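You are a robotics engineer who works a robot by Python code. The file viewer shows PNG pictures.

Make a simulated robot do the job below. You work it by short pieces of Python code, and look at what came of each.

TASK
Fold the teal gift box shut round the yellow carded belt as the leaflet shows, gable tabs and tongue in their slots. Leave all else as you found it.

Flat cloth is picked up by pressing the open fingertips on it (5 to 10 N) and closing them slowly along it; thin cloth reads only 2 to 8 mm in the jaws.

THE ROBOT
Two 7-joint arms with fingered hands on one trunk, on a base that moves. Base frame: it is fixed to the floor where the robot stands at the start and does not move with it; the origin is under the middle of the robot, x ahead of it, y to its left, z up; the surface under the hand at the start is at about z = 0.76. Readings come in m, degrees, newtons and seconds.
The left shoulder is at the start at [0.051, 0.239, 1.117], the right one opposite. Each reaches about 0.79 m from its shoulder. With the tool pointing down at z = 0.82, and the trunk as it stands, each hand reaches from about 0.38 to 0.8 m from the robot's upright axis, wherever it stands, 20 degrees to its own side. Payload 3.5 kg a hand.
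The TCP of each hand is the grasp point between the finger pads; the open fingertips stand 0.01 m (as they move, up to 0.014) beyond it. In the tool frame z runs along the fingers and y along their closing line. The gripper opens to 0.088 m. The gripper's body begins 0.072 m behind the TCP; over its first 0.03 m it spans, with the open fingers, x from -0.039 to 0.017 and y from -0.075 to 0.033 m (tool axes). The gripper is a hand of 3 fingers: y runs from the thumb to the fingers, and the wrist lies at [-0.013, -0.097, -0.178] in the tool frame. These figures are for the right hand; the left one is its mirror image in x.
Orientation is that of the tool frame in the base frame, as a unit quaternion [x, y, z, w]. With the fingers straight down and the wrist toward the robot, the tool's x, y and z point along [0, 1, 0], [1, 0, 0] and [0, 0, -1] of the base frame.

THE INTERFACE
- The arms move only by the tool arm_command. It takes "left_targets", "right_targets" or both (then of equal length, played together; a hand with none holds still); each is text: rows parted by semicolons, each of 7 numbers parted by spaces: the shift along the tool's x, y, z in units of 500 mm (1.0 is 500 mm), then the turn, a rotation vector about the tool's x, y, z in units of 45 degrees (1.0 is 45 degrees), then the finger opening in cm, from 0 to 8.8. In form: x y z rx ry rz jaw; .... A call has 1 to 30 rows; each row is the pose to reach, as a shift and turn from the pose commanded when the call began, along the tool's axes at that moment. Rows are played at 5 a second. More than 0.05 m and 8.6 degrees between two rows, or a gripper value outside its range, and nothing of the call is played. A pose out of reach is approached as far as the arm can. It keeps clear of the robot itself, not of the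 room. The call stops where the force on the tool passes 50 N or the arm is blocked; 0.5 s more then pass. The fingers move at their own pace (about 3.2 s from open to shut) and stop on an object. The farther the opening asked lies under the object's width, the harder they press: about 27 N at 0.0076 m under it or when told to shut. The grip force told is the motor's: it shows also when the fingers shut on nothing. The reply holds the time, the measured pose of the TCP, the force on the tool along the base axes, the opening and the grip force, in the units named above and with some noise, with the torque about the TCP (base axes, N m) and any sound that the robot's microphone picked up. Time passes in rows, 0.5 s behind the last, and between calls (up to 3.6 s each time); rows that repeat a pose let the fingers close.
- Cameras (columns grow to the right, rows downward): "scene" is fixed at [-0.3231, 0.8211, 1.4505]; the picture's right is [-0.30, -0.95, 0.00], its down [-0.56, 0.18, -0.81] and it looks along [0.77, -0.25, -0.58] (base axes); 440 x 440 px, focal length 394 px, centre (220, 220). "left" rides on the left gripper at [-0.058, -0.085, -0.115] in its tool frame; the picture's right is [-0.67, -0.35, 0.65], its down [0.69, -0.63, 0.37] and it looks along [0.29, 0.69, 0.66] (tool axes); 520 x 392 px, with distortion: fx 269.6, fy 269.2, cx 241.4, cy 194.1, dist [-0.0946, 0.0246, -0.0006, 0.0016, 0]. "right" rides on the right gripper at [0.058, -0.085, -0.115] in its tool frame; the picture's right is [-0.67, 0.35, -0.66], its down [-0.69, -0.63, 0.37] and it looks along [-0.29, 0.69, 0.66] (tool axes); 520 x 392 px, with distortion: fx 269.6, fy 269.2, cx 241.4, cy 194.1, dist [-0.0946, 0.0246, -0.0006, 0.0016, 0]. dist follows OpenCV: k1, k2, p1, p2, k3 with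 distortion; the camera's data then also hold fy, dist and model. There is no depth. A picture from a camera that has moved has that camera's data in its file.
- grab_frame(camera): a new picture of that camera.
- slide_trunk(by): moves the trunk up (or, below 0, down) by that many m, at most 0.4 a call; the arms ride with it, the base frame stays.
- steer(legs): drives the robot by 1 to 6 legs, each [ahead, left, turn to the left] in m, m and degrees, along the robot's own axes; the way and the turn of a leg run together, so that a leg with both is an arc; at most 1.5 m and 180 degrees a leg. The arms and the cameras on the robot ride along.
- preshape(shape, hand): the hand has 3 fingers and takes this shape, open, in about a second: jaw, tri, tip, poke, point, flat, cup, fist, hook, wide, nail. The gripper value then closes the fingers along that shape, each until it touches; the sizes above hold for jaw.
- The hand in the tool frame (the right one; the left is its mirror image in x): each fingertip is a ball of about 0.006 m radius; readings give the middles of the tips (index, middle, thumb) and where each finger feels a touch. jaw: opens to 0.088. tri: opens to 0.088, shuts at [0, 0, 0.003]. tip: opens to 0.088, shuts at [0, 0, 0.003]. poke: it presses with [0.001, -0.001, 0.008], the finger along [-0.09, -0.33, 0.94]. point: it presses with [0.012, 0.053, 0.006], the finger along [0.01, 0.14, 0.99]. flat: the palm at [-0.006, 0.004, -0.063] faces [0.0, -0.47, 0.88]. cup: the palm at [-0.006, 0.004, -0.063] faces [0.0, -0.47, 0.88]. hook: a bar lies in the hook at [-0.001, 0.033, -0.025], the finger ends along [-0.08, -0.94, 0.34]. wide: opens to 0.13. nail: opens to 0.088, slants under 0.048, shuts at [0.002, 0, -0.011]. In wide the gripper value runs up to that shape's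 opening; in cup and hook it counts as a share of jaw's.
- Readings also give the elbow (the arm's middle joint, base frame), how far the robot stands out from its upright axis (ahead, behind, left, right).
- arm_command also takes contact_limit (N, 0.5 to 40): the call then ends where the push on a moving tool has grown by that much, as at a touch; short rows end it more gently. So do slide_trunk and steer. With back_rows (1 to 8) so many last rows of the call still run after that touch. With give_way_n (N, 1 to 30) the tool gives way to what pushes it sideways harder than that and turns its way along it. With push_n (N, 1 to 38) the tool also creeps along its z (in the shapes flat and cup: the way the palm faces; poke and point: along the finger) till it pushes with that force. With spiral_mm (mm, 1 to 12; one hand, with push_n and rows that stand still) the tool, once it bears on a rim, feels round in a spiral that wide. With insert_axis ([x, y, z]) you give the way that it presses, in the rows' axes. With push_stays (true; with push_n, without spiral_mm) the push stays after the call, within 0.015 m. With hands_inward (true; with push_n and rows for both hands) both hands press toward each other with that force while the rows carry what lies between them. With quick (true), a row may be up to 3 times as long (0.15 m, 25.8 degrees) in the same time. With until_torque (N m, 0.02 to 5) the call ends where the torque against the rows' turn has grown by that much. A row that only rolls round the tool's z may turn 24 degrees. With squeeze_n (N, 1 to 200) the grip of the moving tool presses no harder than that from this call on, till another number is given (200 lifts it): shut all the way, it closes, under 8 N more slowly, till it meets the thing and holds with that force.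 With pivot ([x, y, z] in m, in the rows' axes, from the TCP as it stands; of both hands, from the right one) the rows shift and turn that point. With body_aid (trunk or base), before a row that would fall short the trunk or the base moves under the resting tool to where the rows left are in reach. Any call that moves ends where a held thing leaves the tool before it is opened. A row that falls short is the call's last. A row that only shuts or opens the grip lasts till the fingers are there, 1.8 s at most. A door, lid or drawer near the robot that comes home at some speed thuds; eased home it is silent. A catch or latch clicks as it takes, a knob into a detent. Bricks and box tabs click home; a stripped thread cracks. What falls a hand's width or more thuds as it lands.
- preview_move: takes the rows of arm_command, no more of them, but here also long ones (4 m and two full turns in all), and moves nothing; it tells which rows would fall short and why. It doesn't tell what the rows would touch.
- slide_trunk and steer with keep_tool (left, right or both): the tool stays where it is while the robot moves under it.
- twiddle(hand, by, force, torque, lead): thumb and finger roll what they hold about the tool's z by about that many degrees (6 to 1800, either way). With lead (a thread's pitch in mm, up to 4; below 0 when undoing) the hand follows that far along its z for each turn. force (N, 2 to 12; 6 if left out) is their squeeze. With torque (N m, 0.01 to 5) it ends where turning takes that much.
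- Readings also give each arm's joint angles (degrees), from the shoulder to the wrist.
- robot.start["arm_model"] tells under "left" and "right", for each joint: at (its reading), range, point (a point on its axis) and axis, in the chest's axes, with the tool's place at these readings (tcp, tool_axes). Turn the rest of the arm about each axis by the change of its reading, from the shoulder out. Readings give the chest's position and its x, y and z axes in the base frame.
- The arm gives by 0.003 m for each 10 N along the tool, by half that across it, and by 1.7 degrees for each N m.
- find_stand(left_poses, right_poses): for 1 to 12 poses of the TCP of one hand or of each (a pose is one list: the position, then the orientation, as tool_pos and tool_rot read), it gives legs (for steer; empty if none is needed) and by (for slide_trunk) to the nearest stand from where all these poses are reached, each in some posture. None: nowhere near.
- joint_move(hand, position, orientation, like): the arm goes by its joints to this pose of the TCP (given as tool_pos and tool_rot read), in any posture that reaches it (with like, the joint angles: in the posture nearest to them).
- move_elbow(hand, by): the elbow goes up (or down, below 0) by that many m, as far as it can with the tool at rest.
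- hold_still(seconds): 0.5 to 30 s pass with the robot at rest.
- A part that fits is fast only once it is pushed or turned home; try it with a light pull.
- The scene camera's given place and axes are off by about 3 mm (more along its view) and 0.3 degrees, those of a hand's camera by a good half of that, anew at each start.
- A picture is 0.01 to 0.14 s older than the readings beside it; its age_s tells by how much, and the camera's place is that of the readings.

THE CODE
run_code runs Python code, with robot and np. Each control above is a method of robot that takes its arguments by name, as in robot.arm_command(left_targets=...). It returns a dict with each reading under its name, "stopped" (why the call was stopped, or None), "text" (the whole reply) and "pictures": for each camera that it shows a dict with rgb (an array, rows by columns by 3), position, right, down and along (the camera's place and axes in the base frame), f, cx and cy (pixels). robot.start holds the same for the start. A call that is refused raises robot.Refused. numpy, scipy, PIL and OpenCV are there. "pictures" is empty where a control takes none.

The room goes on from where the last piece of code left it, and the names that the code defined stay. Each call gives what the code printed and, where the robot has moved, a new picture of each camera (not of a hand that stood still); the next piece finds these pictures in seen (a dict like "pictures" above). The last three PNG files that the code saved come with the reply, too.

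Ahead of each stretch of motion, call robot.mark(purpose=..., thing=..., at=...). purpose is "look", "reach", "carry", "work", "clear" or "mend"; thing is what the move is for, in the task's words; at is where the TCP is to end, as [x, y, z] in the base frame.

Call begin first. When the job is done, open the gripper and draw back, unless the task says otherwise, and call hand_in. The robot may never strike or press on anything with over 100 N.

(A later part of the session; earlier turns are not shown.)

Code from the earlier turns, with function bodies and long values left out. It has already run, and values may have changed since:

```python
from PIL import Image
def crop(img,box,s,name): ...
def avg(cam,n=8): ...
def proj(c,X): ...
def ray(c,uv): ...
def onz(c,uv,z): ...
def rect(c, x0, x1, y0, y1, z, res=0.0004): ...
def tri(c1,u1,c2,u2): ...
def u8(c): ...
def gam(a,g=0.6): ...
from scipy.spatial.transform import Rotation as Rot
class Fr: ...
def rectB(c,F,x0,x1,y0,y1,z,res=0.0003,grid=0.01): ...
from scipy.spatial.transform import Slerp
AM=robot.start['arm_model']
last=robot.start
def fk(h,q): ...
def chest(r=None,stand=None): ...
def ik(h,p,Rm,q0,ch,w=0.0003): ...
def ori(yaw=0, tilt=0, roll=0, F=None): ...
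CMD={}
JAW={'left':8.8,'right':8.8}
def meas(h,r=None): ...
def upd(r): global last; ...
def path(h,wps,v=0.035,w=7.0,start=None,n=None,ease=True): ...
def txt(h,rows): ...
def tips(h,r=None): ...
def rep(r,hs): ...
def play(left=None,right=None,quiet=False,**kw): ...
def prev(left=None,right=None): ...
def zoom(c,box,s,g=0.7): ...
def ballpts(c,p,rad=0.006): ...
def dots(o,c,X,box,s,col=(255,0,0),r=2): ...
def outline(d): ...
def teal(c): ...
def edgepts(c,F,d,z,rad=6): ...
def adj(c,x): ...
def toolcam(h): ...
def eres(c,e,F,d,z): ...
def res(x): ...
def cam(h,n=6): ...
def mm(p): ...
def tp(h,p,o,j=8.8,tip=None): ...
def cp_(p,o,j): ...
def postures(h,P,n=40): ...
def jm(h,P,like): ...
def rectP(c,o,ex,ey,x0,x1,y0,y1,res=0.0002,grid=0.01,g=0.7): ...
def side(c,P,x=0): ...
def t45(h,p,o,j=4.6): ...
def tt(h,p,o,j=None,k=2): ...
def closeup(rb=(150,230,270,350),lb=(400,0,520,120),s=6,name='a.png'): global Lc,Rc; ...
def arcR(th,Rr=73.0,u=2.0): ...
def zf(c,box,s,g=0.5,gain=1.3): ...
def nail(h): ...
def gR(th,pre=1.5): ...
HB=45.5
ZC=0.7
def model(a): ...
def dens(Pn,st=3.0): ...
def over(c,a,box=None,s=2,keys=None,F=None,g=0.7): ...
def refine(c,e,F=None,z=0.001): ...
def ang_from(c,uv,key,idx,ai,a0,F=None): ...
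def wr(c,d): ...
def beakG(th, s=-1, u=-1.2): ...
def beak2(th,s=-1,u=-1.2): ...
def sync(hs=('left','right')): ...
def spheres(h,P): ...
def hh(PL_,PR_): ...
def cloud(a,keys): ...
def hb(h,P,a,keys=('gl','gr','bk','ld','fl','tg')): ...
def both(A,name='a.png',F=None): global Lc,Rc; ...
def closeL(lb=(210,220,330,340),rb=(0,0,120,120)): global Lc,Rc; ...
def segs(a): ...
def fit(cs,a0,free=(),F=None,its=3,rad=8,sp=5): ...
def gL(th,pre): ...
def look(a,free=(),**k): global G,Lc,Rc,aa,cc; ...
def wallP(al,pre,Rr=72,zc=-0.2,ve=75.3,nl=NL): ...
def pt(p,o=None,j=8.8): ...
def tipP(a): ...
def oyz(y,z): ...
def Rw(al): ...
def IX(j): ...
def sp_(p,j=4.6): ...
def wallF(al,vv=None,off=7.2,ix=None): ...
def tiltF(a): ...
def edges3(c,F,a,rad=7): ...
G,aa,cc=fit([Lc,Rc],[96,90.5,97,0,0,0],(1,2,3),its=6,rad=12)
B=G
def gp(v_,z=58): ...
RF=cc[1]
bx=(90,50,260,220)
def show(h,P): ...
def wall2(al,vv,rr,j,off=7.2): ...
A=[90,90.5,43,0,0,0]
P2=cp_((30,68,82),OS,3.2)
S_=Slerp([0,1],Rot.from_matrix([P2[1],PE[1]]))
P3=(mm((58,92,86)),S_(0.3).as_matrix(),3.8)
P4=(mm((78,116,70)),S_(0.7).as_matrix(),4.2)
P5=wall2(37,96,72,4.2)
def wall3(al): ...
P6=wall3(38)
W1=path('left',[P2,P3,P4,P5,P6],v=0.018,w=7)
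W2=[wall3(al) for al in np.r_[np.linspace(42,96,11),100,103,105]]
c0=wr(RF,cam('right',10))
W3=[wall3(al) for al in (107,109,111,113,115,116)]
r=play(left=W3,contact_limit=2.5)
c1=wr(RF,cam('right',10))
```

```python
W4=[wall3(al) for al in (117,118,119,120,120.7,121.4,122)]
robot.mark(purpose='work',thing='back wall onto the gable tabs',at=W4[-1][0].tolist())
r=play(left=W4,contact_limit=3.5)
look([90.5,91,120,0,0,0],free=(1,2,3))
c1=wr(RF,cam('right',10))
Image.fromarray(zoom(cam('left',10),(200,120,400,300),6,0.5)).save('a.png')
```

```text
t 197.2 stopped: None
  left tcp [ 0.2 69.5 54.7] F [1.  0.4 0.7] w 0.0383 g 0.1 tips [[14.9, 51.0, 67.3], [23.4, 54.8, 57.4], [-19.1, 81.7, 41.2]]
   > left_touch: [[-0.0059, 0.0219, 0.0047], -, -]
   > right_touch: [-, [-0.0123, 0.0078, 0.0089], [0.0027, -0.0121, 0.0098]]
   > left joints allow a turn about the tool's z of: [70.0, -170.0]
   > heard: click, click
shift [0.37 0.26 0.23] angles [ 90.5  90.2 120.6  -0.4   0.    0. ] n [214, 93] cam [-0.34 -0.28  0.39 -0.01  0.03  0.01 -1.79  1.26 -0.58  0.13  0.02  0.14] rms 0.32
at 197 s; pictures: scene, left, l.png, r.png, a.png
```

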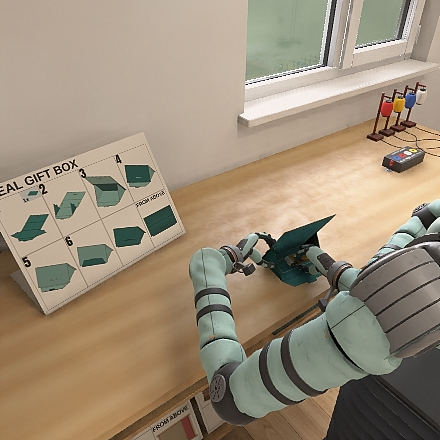

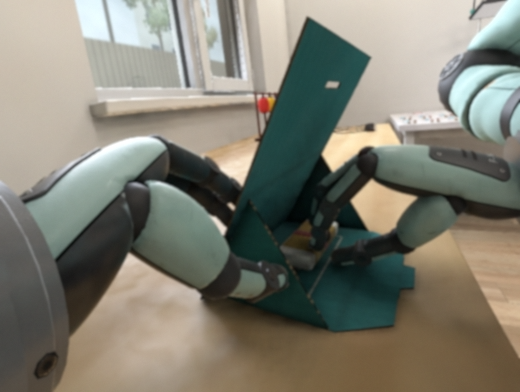

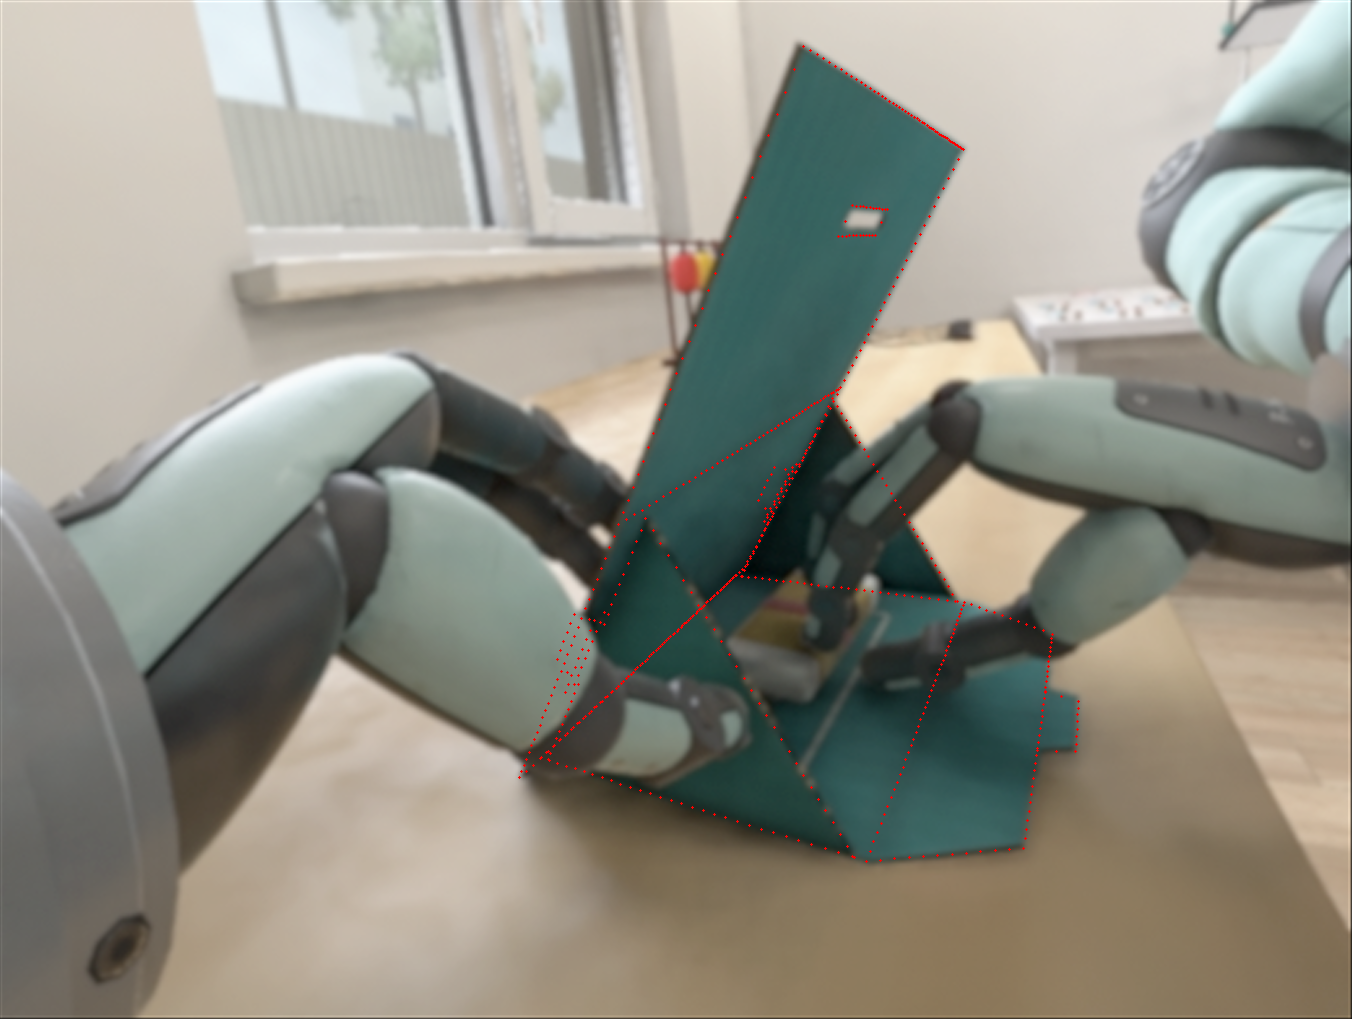

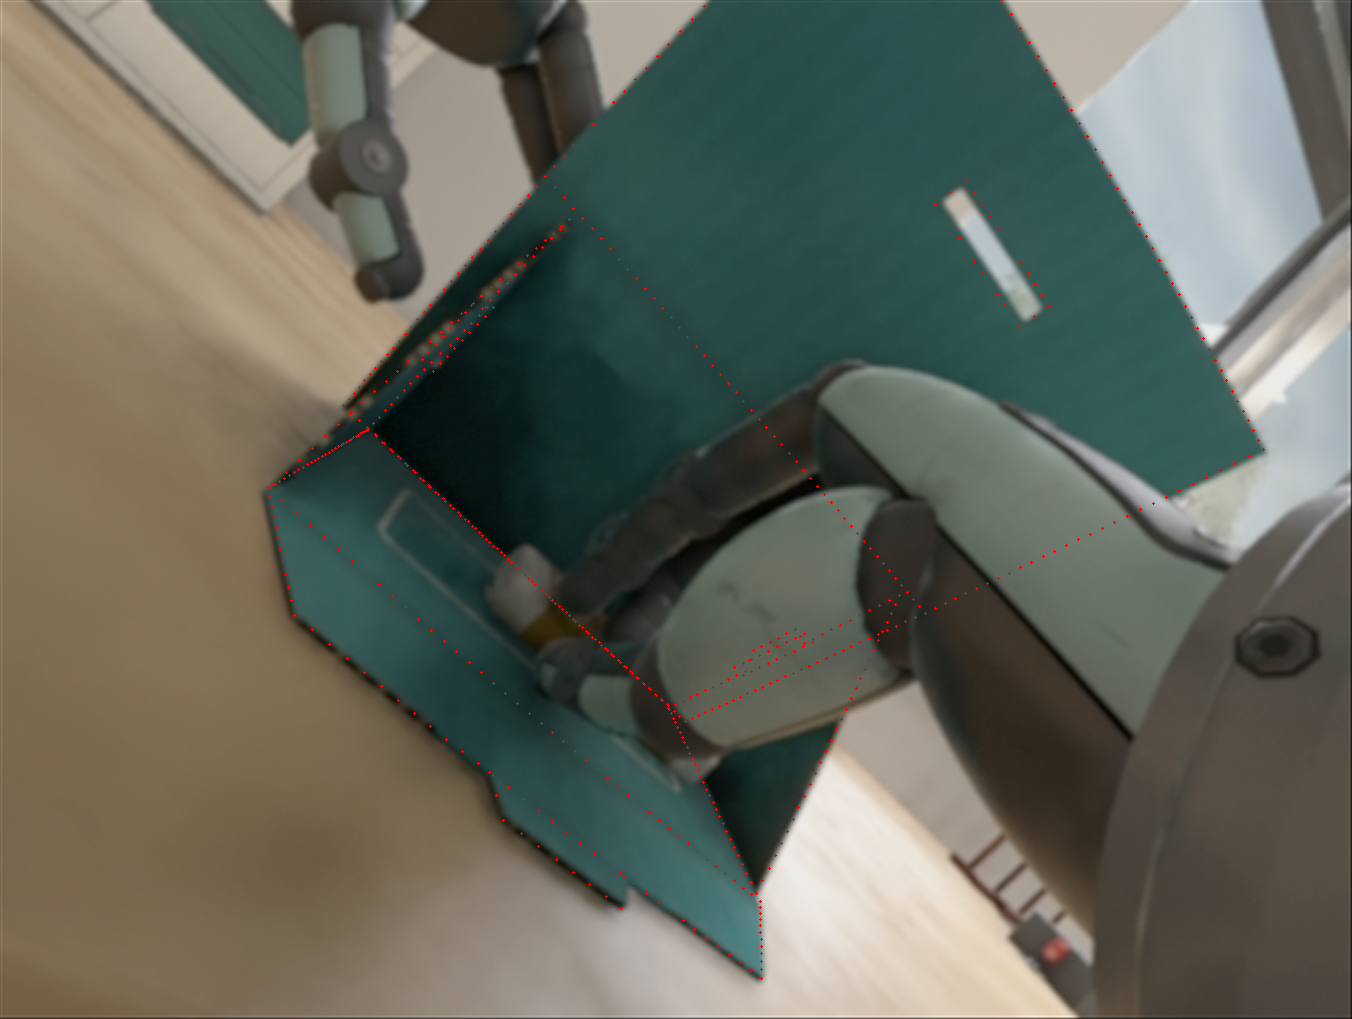

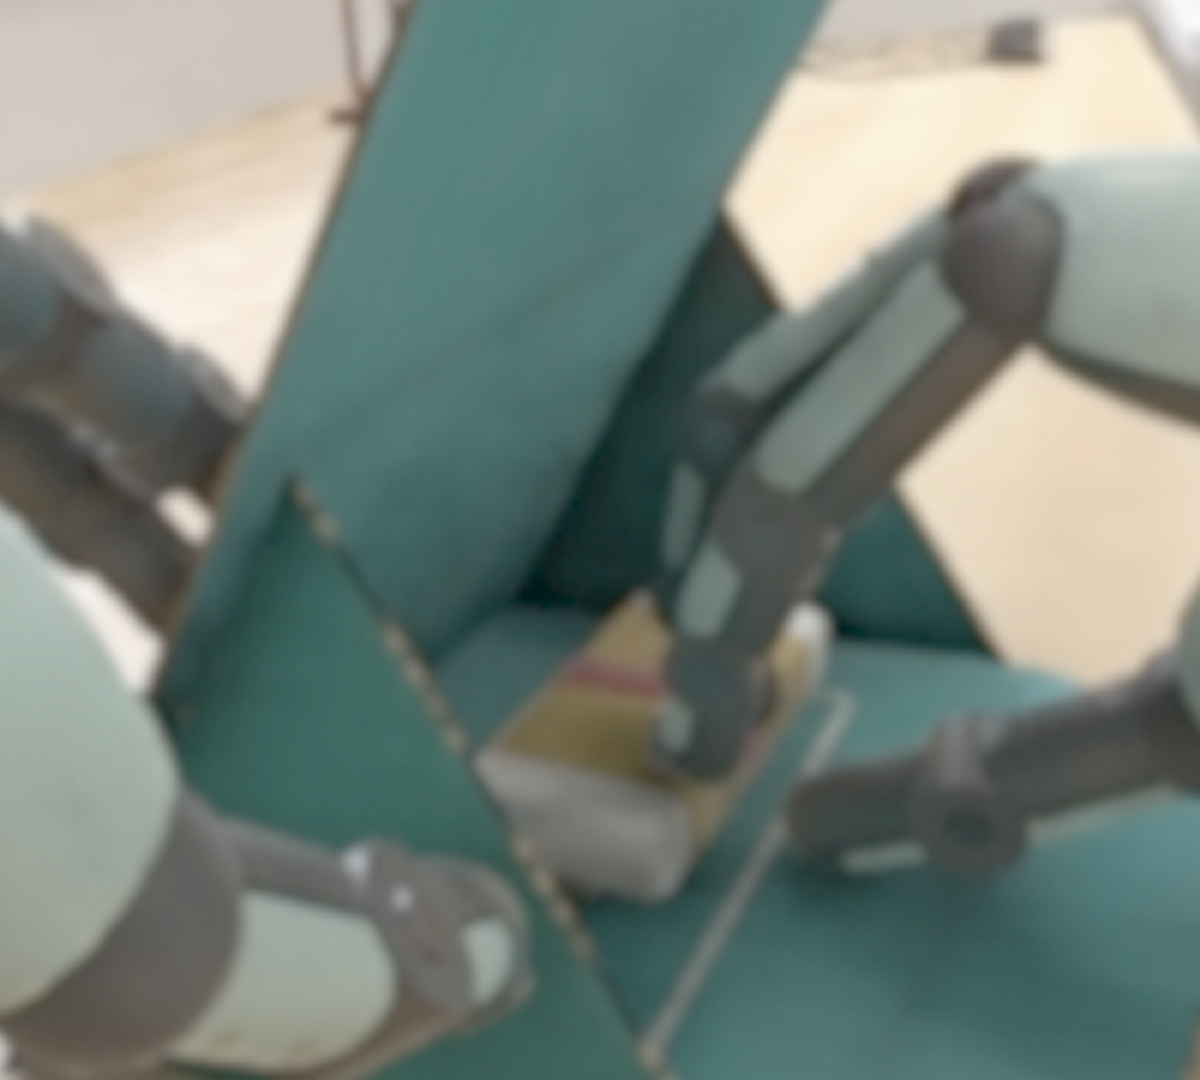

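```python
B=G
RID=np.array([HB+90*np.cos(np.radians(120.3)),0,ZC+90*np.sin(np.radians(120.3))]); print(RID)
def OLq(rho,gam,tl=0):
    Q=oyz([1,0,0],[0,-np.sin(np.radians(rho)),-np.cos(np.radians(rho))])@Rot.from_euler('z',gam,degrees=True).as_matrix()
    return B.R@Rot.from_euler('y',tl,degrees=True).as_matrix()@Q
def THB(j): return np.array([0,-(j*0.005+0.006),0.0025])
def lidT(th,s,vv,Q,j,off=7.0):
    t=np.radians(th); e=np.array([np.cos(t),0,np.sin(t)]); n=np.array([np.sin(t),0,-np.cos(t)])
    return (mm(RID+s*e+off*n+[0,vv,0])-Q@THB(j),Q,j)
def rT(p,o,j): return tp('right',p,o,j,THB(j))
for rho,gam in [(30,14),(40,16),(50,18),(60,18)]:
    Q=OLq(rho,gam); P=lidT(240,33,56,Q,3.4); s,rs=spheres('left',P); L=B.l(s[[0,12,30]])*1000
    print(rho,gam,L.round(1).tolist(),'wall dist',((L[1:]-RID)@[0.866,0,0.5]).round(1),hb('left',P,[90,90,120,120,0,0],keys=('gl','bk','ld')))
    print('    ',[hh(P,rT(p,o,j)) for p,o,j in [((-80,0,12),(0,33,0),1),((-81.5,0,7.3),(0,0,0),0.4),((-71,0,9.5),(0,8,0),0.2),((-40,0,25),(0,60,0),1)]])
    q,e,_=ik('left',P[0],P[1],np.array(last['left_joint angles'],float),chest()); print('    ',q.round(0),round(e,4))
for p,o,j in [((-100,0,14),(0,33,0),1),((-80,0,12),(0,33,0),1),((-81.5,0,7.3),(0,0,0),0.4),((-71,0,9.5),(0,8,0),0.2),((-90,0,10),(0,40,0),2),((-52,0,25),(0,50,0),1),((-40,0,25),(0,60,0),1)]:
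    P=rT(p,o,j); print(p,o,robot.preview_move(right_targets=txt('right',[P]))['text'].split('\n')[0], hb('right',P,[90,90,120,120,0,0],keys=('ld',)))
print([l for l in last['text'].split('\n') if 'joint' in l or 'elbow' in l or 'stands' in l or 'trunk' in l]); print(AM['right']['range'])
```

```text
[ 0.0925  0.     78.4056]
30 14 [[-22.5, 56.2, 53.8], [21.0, 41.9, 60.9], [24.3, 53.7, 54.1]] wall dist [9.3 8.8] {'gl': (6, 0), 'bk': (2, 30), 'ld': (1, 0), 'tab': (47, 0)}
     [(48, (0, 18)), (35, (51, 51)), (36, (0, 20)), (38, (0, 14))]
     [ 23.  15. -17. 115.  60. -84.  46.] 0.0005
40 16 [[-22.5, 56.3, 53.7], [20.4, 42.3, 64.2], [24.2, 52.6, 55.5]] wall dist [10.4  9.5] {'gl': (6, 0), 'bk': (3, 30), 'ld': (1, 0), 'tab': (47, 0)}
     [(48, (0, 18)), (37, (0, 21)), (36, (0, 20)), (38, (0, 14))]
     [ 21.  18. -15. 112.  69. -73.  38.] 0.0005
50 18 [[-22.5, 56.4, 53.6], [19.7, 43.4, 67.5], [24.1, 52.0, 57.3]] wall dist [11.6 10.2] {'gl': (6, 0), 'bk': (3, 30), 'ld': (1, 0), 'tab': (47, 0)}
     [(48, (0, 18)), (37, (0, 21)), (37, (0, 20)), (38, (0, 14))]
     [ 20.  21. -16. 108.  79. -60.  28.] 0.0005
60 18 [[-22.5, 56.4, 53.6], [19.7, 46.1, 69.5], [24.1, 52.7, 58.0]] wall dist [12.6 10.5] {'gl': (5, 1), 'bk': (4, 30), 'ld': (1, 0), 'tab': (47, 0)}
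     [(48, (0, 18)), (37, (0, 21)), (37, (0, 20)), (38, (0, 14))]
     [ 19.  25. -19. 103.  93. -48.  16.] 0.0004
(-100, 0, 14) (0, 33, 0) every row is in reach {'ld': (38, 12), 'tab': (8, 0)}
(-80, 0, 12) (0, 33, 0) every row is in reach {'ld': (19, 30), 'tab': (6, 0)}
(-81.5, 0, 7.3) (0, 0, 0) every row is in reach {'ld': (12, 36), 'tab': (0, 12)}
(-71, 0, 9.5) (0, 8, 0) every row is in reach {'ld': (9, 32), 'tab': (3, 0)}
(-90, 0, 10) (0, 40, 0) every row is in reach {'ld': (26, 30), 'tab': (4, 0)}
(-52, 0, 25) (0, 50, 0) every row is in reach {'ld': (8, 12), 'tab': (19, 0)}
(-40, 0, 25) (0, 60, 0) every row is in reach {'ld': (1, 30), 'tab': (-14, 50)}
['left_joint angles: [31.0, 31.0, -23.6, 88.9, 123.9, -66.1, -14.5]', 'left_elbow: [-0.0121, 0.6918, 0.875]', 'right_joint angles: [48.4, 20.0, -86.5, 107.5, 9.4, -134.1, 146.5]', 'right_elbow: [0.2617, 0.0964, 0.885]', "left joints allow a turn about the tool's z of: [70.0, -170.0]", 'trunk travel left (down, up): [-0.197, 0.258]', 'stands out: [0.524, 0.261, 0.445, 0.338]']
[[-66.0, 170.0], [-23.0, 147.0], [-147.0, 147.0], [2.0, 144.0], [-164.0, 164.0], [-164.0, 164.0], [-172.0, 172.0]]
at 197 s; pictures: scene
```

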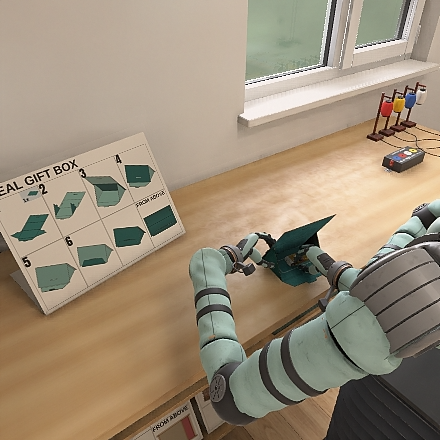

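```python
def lidP(th,off=7.0,vv=None):
    k=np.clip((th-125)/55,0,1); k2=np.clip((th-120)/45,0,1)
    return lidT(th,45-12*(th-120)/120,(64-9*k2) if vv is None else vv,OLq(58-23*k,25-10*k),4.0,off)
PR=(*CMD['right'],JAW['right'])
for th in (120,130,140,150,160,165,170,180,200,220,235,240):
    P=lidP(th); a=[90,90,120.3,th-120.3,0,0]; s,rs=spheres('left',P); X=cloud(a,('ld',))['ld']
    D=(np.linalg.norm(s[:,None]-X[None],axis=2).min(1)-rs)*1000
    print(th,hb('left',P,a,keys=('gl','bk')),D[[0,1,2,4,5,7,9,11,48,49,51]].round(0),hb('right',PR,a,keys=('ld',))['ld'],hh(P,PR))
p0,Q0=CMD['left']
PA=lidP(120,14,84); S_=Slerp([0,1],Rot.from_matrix([Q0,PA[1]]))
R1=(p0+B.R@np.array([8,9,7])/1000,S_(0.15).as_matrix(),3.9)
R2=lidT(120,30,91,S_(0.7).as_matrix(),4.0,0)
W1=path('left',[R1,R2,PA,lidP(120,11)],v=0.016,w=6)
for P in W1: print((B.l(spheres('left',P)[0][0])*1000).round(0),hb('left',P,[90,90,120.3,0,0,0],keys=('gl','bk','ld')))
prev(left=W1+[lidP(t) for t in range(125,241,8)])
```

```text
120 {'gl': (42, 0), 'bk': (39, 0), 'tab': (115, 0)} [ 1. -0. -1.  3.  9. 21. 27. 41. 70. 91. 88.] (26, 36) (57, (0, 24))
130 {'gl': (41, 0), 'bk': (38, 0), 'tab': (110, 0)} [ 1.  0.  0.  4.  9. 21. 27. 42. 68. 88. 86.] (25, 42) (51, (0, 24))
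140 {'gl': (39, 0), 'bk': (37, 0), 'tab': (105, 0)} [ 1.  2.  2.  5. 10. 22. 28. 44. 66. 86. 86.] (19, 42) (45, (0, 24))
150 {'gl': (37, 30), 'bk': (32, 30), 'tab': (99, 0)} [ 1.  3.  5.  8. 13. 24. 31. 47. 67. 86. 88.] (11, 42) (39, (0, 24))
160 {'gl': (30, 30), 'bk': (24, 30), 'tab': (93, 0)} [ 1.  4.  7. 11. 16. 28. 34. 51. 69. 88. 94.] (3, 42) (33, (0, 24))
165 {'gl': (26, 30), 'bk': (20, 30), 'tab': (90, 0)} [ 1.  4.  8. 13. 18. 30. 36. 52. 71. 90. 98.] (-1, 42) (31, (0, 24))
170 {'gl': (23, 30), 'bk': (16, 30), 'tab': (86, 0)} [  1.   5.   9.  14.  20.  32.  38.  54.  75.  93. 102.] (-5, 24) (30, (0, 24))
180 {'gl': (17, 30), 'bk': (10, 30), 'tab': (79, 0)} [  1.   6.  11.  17.  23.  35.  41.  57.  81. 100. 112.] (-11, 43) (29, (0, 24))
200 {'gl': (13, 30), 'bk': (5, 30), 'tab': (66, 0)} [  1.   6.  12.  18.  24.  36.  40.  53.  84. 108. 128.] (-7, 21) (30, (0, 24))
220 {'gl': (13, 30), 'bk': (4, 30), 'tab': (55, 0)} [  1.   6.  11.  16.  21.  32.  34.  43.  77. 103. 129.] (-7, 6) (31, (0, 21))
235 {'gl': (9, 0), 'bk': (7, 30), 'tab': (49, 0)} [  1.   5.  10.  14.  18.  27.  27.  35.  70.  96. 121.] (-6, 17) (32, (0, 20))
240 {'gl': (7, 0), 'bk': (8, 30), 'tab': (47, 0)} [  1.   5.   9.  13.  17.  24.  24.  32.  68.  94. 118.] (-5, 1) (33, (0, 20))
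[-14.  87.  46.] {'gl': (6, 30), 'bk': (6, 12), 'ld': (14, 12), 'tab': (39, 0)}
[-12.  91.  55.] {'gl': (16, 30), 'bk': (15, 12), 'ld': (17, 12), 'tab': (48, 0)}
[-13.  92.  69.] {'gl': (21, 0), 'bk': (17, 0), 'ld': (17, 0), 'tab': (62, 0)}
[-14.  92.  85.] {'gl': (25, 0), 'bk': (16, 0), 'ld': (13, 0), 'tab': (78, 0)}
[-15.  92. 101.] {'gl': (32, 0), 'bk': (25, 0), 'ld': (10, 0), 'tab': (94, 0)}
[-13.  89. 117.] {'gl': (43, 0), 'bk': (37, 0), 'ld': (9, 0), 'tab': (111, 0)}
[-10.  82. 125.] {'gl': (46, 0), 'bk': (41, 0), 'ld': (10, 0), 'tab': (118, 0)}
[-12.  71. 124.] {'gl': (43, 0), 'bk': (41, 0), 'ld': (6, 1), 'tab': (118, 0)}
[-13.  64. 123.] {'gl': (42, 0), 'bk': (40, 0), 'ld': (3, 2), 'tab': (117, 0)}
every row is in reach
left fingertips at the last pose, as now bent (base frame): [[0.367, 0.453, 0.823], [0.369, 0.465, 0.815], [0.317, 0.459, 0.813]]
at 197 s; pictures: scene
```

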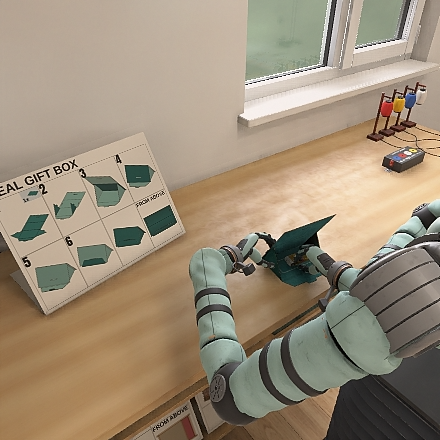

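```python
W1=path('left',[R1,R2,PA,lidP(120,11)],v=0.013,w=6)
robot.mark(purpose='reach',thing='lid of the teal gift box',at=W1[-1][0].tolist())
r=play(left=W1)
cA=cam('right',4)
if not r['stopped']:
    W2=[lidP(120,8.5)]+[lidP(t) for t in (123,129,136,142,146,148)]
    robot.mark(purpose='work',thing='lid of the teal gift box',at=W2[-1][0].tolist())
    r=play(left=W2)
look([90,90,120,30,0,0],free=(2,3),rad=12)
```

```text
t 200.1 stopped: None
  left tcp [  9.   59.6 132.7] F [ 0.1 -0.6 -0.9] w 0.0386 g 0.1 tips [[30.6, 48.7, 144.3], [35.4, 55.1, 132.6], [-15.1, 63.4, 120.9]]
   > right_touch: [-, [-0.0103, 0.0064, 0.0096], [0.0026, -0.0119, 0.0101]]
   > left joints allow a turn about the tool's z of: [110.0, 0.0]
t 202.3 stopped: None
  left tcp [ -7.3  52.9 114.4] F [ 1.4 -0.5  1.4] w 0.0394 g 0.0 tips [[15.4, 41.2, 122.7], [19.2, 49.7, 112.0], [-31.4, 57.9, 106.9]]
   > left_touch: [-, -, [0.0038, -0.0281, 0.0091]]
   > right_touch: [-, [-0.0118, 0.0065, 0.0103], [0.0032, -0.0118, 0.0106]]
   > left joints allow a turn about the tool's z of: [10.0, -80.0]
shift [0.89 1.2  0.13] angles [ 90.   90.  121.1  30.3   0.    0. ] n [101, 92] cam [ 0.82  0.87  0.62 -0.07  0.07 -0.01 -2.61  0.13  0.02  0.07 -0.01  0.14] rms 0.47
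Traceback (most recent call last):
  File "code85", line 9, in <module>
    look([90,90,120,30,0,0],free=(2,3),rad=12)
    ~~~~^^^^^^^^^^^^^^^^^^^^^^^^^^^^^^^^^^^^^^
  File "code47", line 11, in look
    Image.fromarray(over(cc[0],aa,None,2.6,F=G)).save('l.png'); Image.fromarray(over(cc[1],aa,None,2.6,F=G)).save('r.png')
                    ~~~~^^^^^^^^^^^^^^^^^^^^^^^
  File "code29", line 25, in over
    box=box or (0,0,c['rgb'].shape[1],c['rgb'].shape[0]); o=zoom(c,box,s,g)
                                                            ~~~~^^^^^^^^^^^
  File "code10", line 5, in zoom
    return cv2.warpAffine(gam(u8(c),g),M,(int((x1-x0)*s),int((y1-y0)*s)),flags=cv2.INTER_CUBIC)
                          ~~~^^^^^^^^^
TypeError: 'int' object is not callable
at 202 s; pictures: scene, left
```

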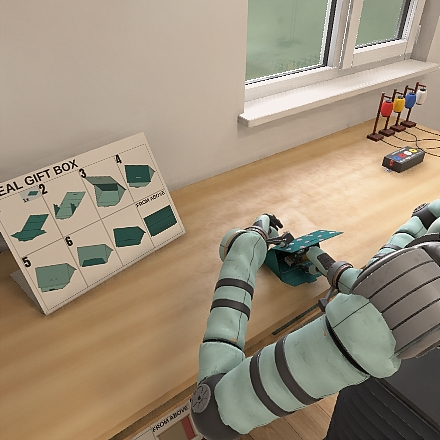

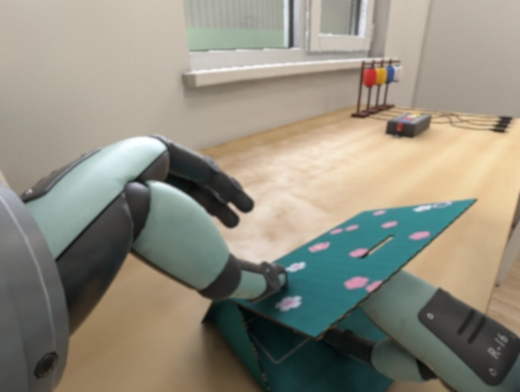

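```python
def gam(a,g): return (255*(a/255.)**g).astype(np.uint8)
look([90,90,120,30,0,0],free=(2,3),rad=12)
Image.fromarray(over(cA,[90,90,120.3,0,0,0],None,2.6)).save('a.png')
```

```text
shift [0.88 1.08 0.12] angles [ 90.   90.  121.1  30.4   0.    0. ] n [100, 93] cam [ 0.73  0.83  0.5  -0.08  0.07 -0.01 -2.54  0.21  0.07  0.06 -0.01  0.14] rms 0.49
at 202 s; pictures: l.png, r.png, a.png
```

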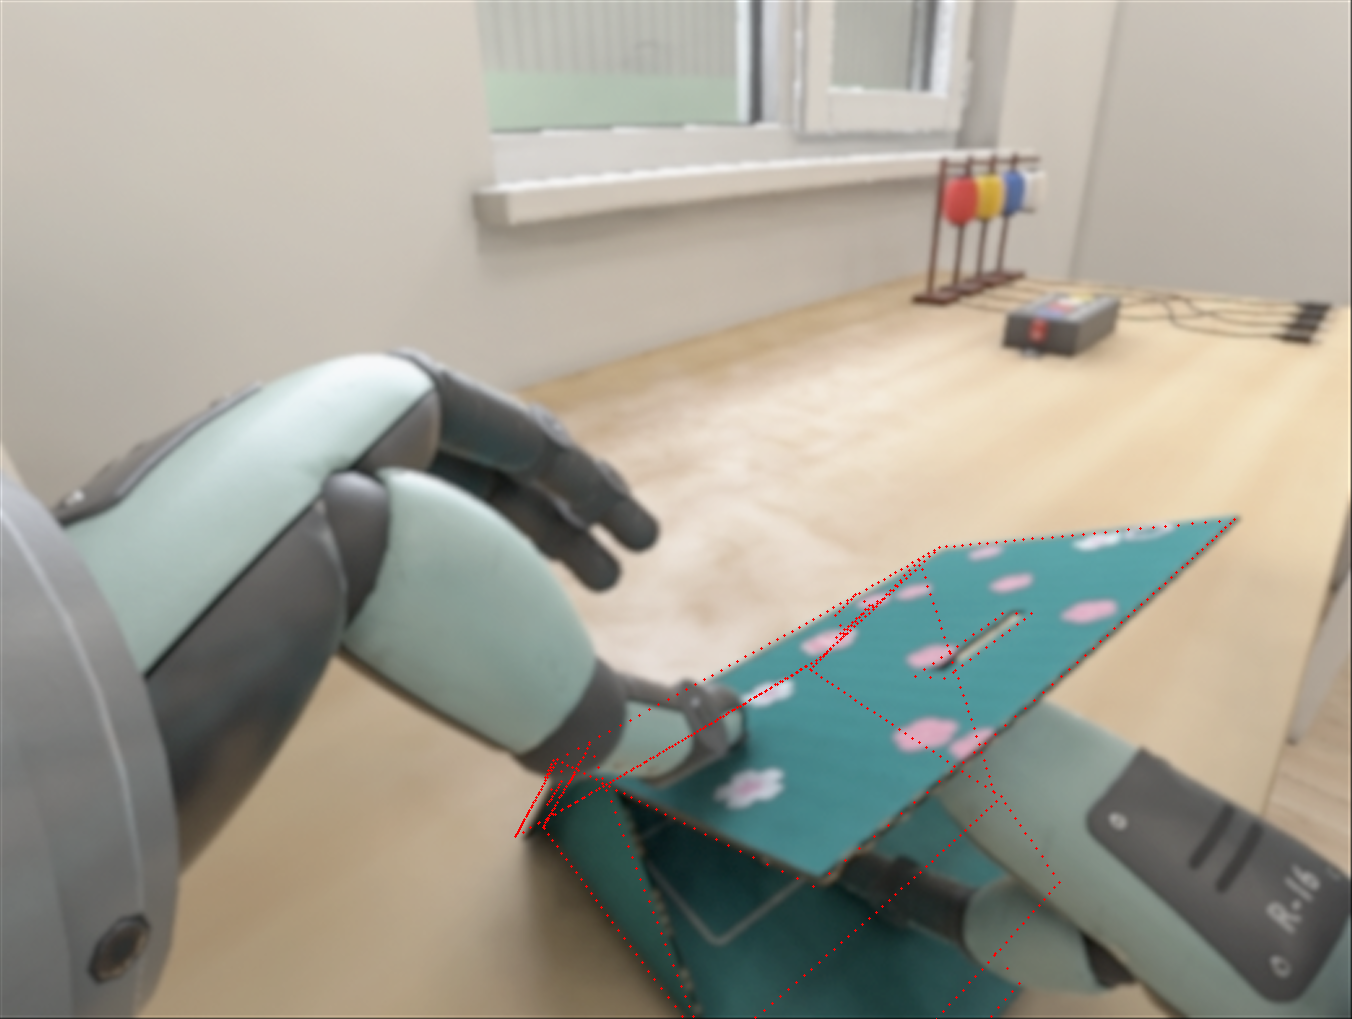

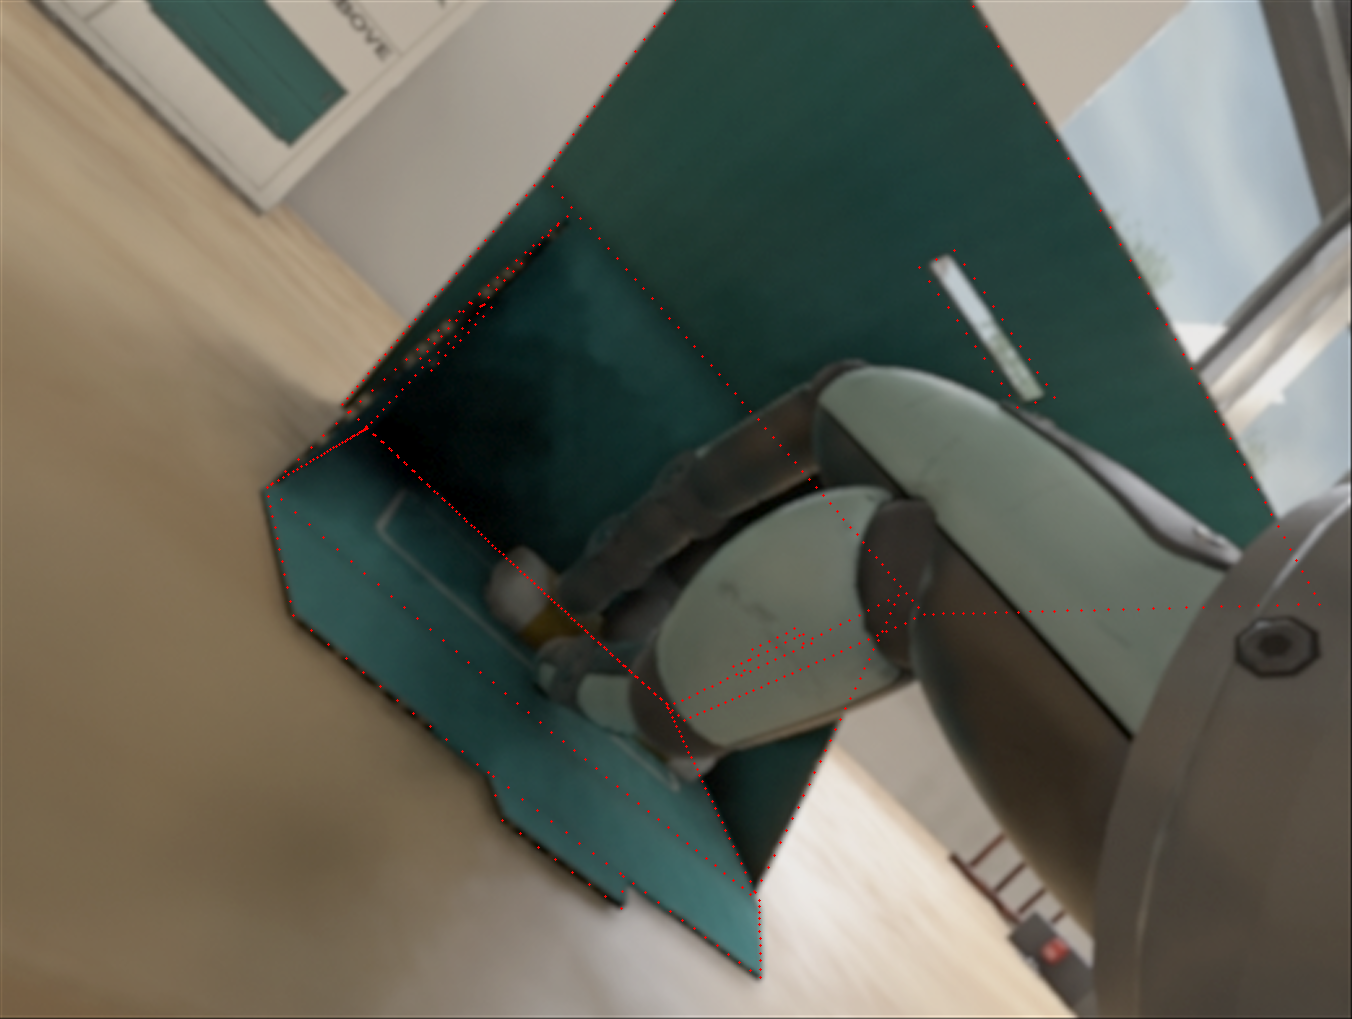

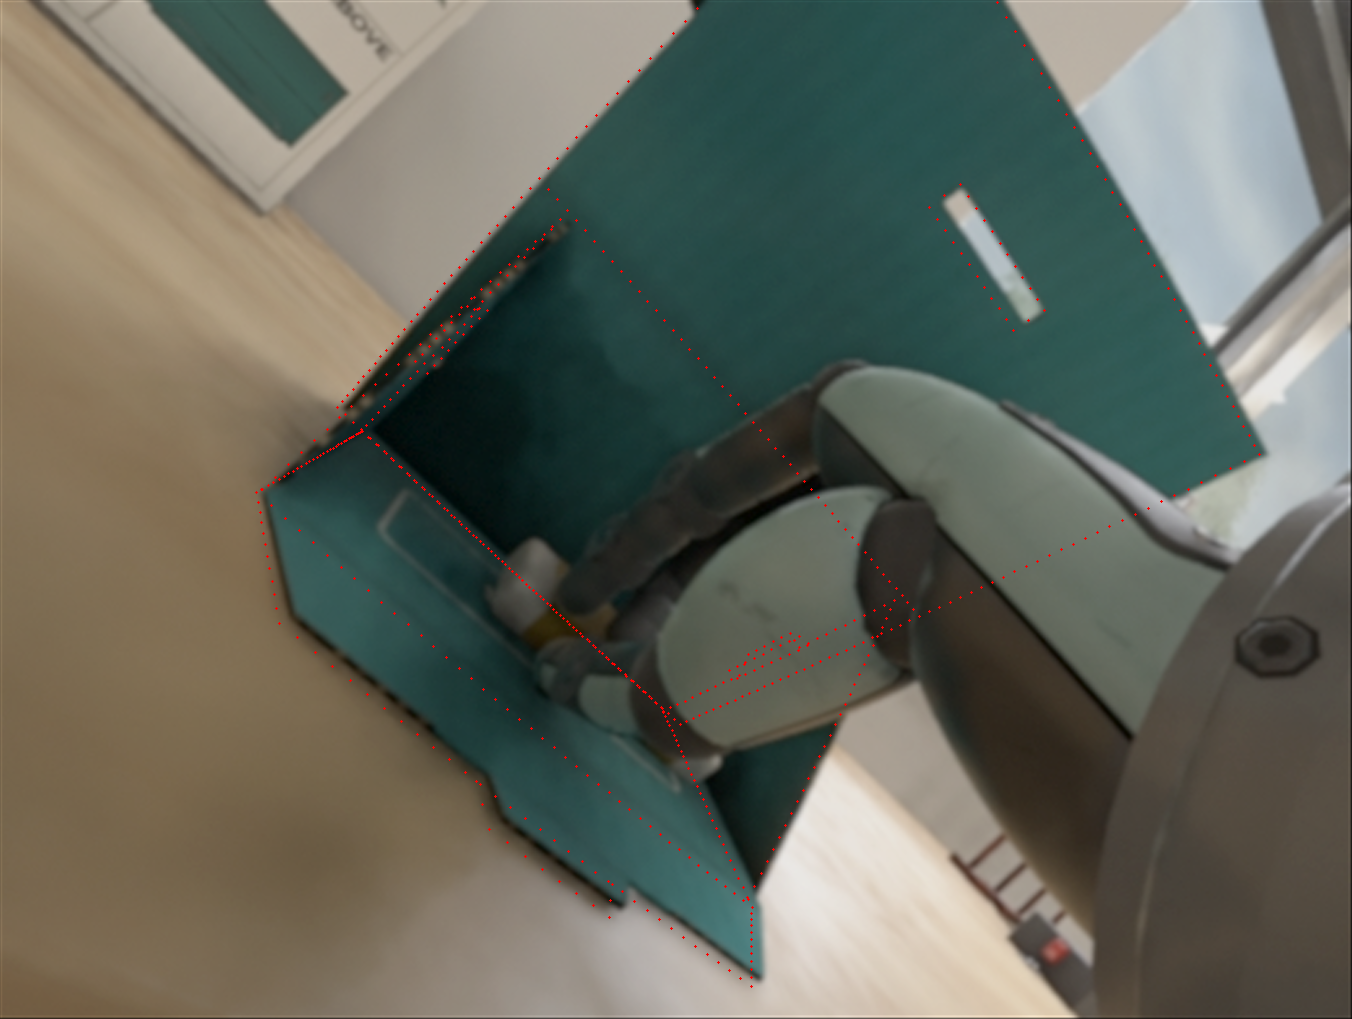

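```python
p0,Q0=CMD['right']; print((B.l(p0+Q0@THB(0.6))*1000).round(1))
RA=(p0+B.R@np.array([-1,0,4.5])/1000,Q0,0.6)
RB=rT((-50,0,14),(1,42,0),0.6); RC=rT((-122,0,14),(0,36,0),1.6)
WR=path('right',[RA],n=2,ease=False)+path('right',[RB,RC],start=RA,v=0.014)
ths=[148]*5+[149,151,154,158,163,169]+list(np.linspace(176,226,8))+[231,234]
WL=[lidP(t) for t in ths]
for i,t in enumerate(ths):
    P=WR[min(i,len(WR)-1)]; print(round(t),(B.l(P[0])*1000).round(0),hb('right',P,[90,90,120.3,t+4-120.3,0,0],keys=('ld','fl','tg')))
prev(left=WL,right=WR)
```

```text
[-30.6  -0.7   5.8]
148 [-26.  -1.  16.] {'ld': (8, 42), 'fl': (5, 1), 'tg': (16, 5), 'tab': (2, 0)}
148 [-27.  -1.  18.] {'ld': (6, 42), 'fl': (7, 1), 'tg': (18, 5), 'tab': (4, 0)}
148 [-32.  -0.  20.] {'ld': (8, 42), 'fl': (7, 1), 'tg': (17, 5), 'tab': (6, 0)}
148 [-43.   0.  22.] {'ld': (11, 42), 'fl': (7, 0), 'tg': (14, 2), 'tab': (8, 0)}
148 [-54.   0.  22.] {'ld': (15, 42), 'fl': (7, 0), 'tg': (11, 1), 'tab': (8, 0)}
149 [-66.   0.  23.] {'ld': (17, 42), 'fl': (8, 0), 'tg': (8, 0), 'tab': (8, 0)}
151 [-77.   1.  24.] {'ld': (19, 42), 'fl': (11, 0), 'tg': (8, 0), 'tab': (8, 0)}
154 [-88.   0.  24.] {'ld': (22, 42), 'fl': (19, 0), 'tg': (13, 0), 'tab': (8, 0)}
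158 [-100.    0.   24.] {'ld': (26, 39), 'fl': (25, 30), 'tg': (23, 0), 'tab': (8, 0)}
163 [-108.    0.   24.] {'ld': (25, 38), 'fl': (29, 30), 'tg': (25, 30), 'tab': (8, 0)}
169 [-112.    0.   24.] {'ld': (20, 38), 'fl': (32, 30), 'tg': (27, 30), 'tab': (8, 0)}
176 [-112.    0.   24.] {'ld': (12, 18), 'fl': (32, 30), 'tg': (27, 30), 'tab': (8, 0)}
183 [-112.    0.   24.] {'ld': (9, 18), 'fl': (32, 30), 'tg': (27, 30), 'tab': (8, 0)}
190 [-112.    0.   24.] {'ld': (10, 17), 'fl': (32, 30), 'tg': (27, 30), 'tab': (8, 0)}
197 [-112.    0.   24.] {'ld': (12, 32), 'fl': (32, 30), 'tg': (27, 30), 'tab': (8, 0)}
205 [-112.    0.   24.] {'ld': (16, 31), 'fl': (32, 30), 'tg': (27, 30), 'tab': (8, 0)}
212 [-112.    0.   24.] {'ld': (22, 12), 'fl': (32, 30), 'tg': (27, 30), 'tab': (8, 0)}
219 [-112.    0.   24.] {'ld': (31, 12), 'fl': (32, 30), 'tg': (27, 30), 'tab': (8, 0)}
226 [-112.    0.   24.] {'ld': (41, 12), 'fl': (32, 30), 'tg': (27, 30), 'tab': (8, 0)}
231 [-112.    0.   24.] {'ld': (48, 12), 'fl': (32, 30), 'tg': (27, 30), 'tab': (8, 0)}
234 [-112.    0.   24.] {'ld': (52, 12), 'fl': (32, 30), 'tg': (27, 30), 'tab': (8, 0)}
every row is in reach
left fingertips at the last pose, as now bent (base frame): [[0.366, 0.453, 0.825], [0.367, 0.464, 0.816], [0.315, 0.459, 0.815]]
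right fingertips at the last pose, as now bent (base frame): [[0.25, 0.396, 0.786], [0.252, 0.383, 0.787], [0.236, 0.389, 0.777]]
at 202 s; pictures: scene
```

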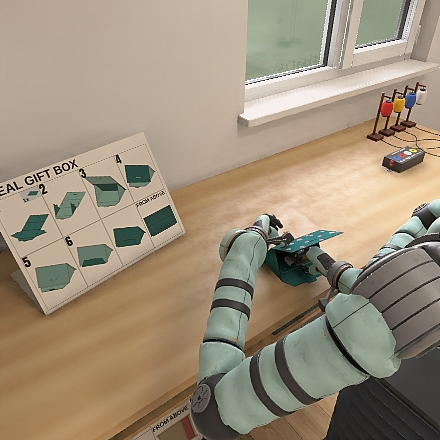

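```python
robot.mark(purpose='clear',thing='floor of the teal gift box',at=RC[0].tolist())
r=play(left=WL[:11],right=WR)
look([90,90,120.6,50,0,0],free=(2,3),rad=12,its=4,sp=10)
```

```text
t 205.1 stopped: None
  left tcp [-12.1  48.7  99. ] F [ 0.1  0.9 -0.2] w 0.0395 g 0.1 tips [[11.6, 37.2, 104.4], [14.3, 47.4, 94.9], [-38.5, 53.3, 91.9]]
  right tcp [-111.3   -0.5   23.3] F [-0.2  0.6  0. ] w 0.014 g 0.2 tips [[-98.4, 4.0, 27.1], [-98.0, -9.7, 28.6], [-120.9, -0.4, 13.4]]
   > left joints allow a turn about the tool's z of: [270.0, -70.0]
   > right joints allow a turn about the tool's z of: [40.0, -140.0]
shift [-20.06   9.35   7.24] angles [ 90.   90.  118.6  24.8   0.    0. ] n [90, 60] cam [ 0.88 -1.63 -0.02  1.72  0.03 -0.02 -0.15 -5.08 -0.2   0.11 -0.02  0.02] rms 1.11
at 205 s; pictures: scene, right, left, l.png, r.png
```

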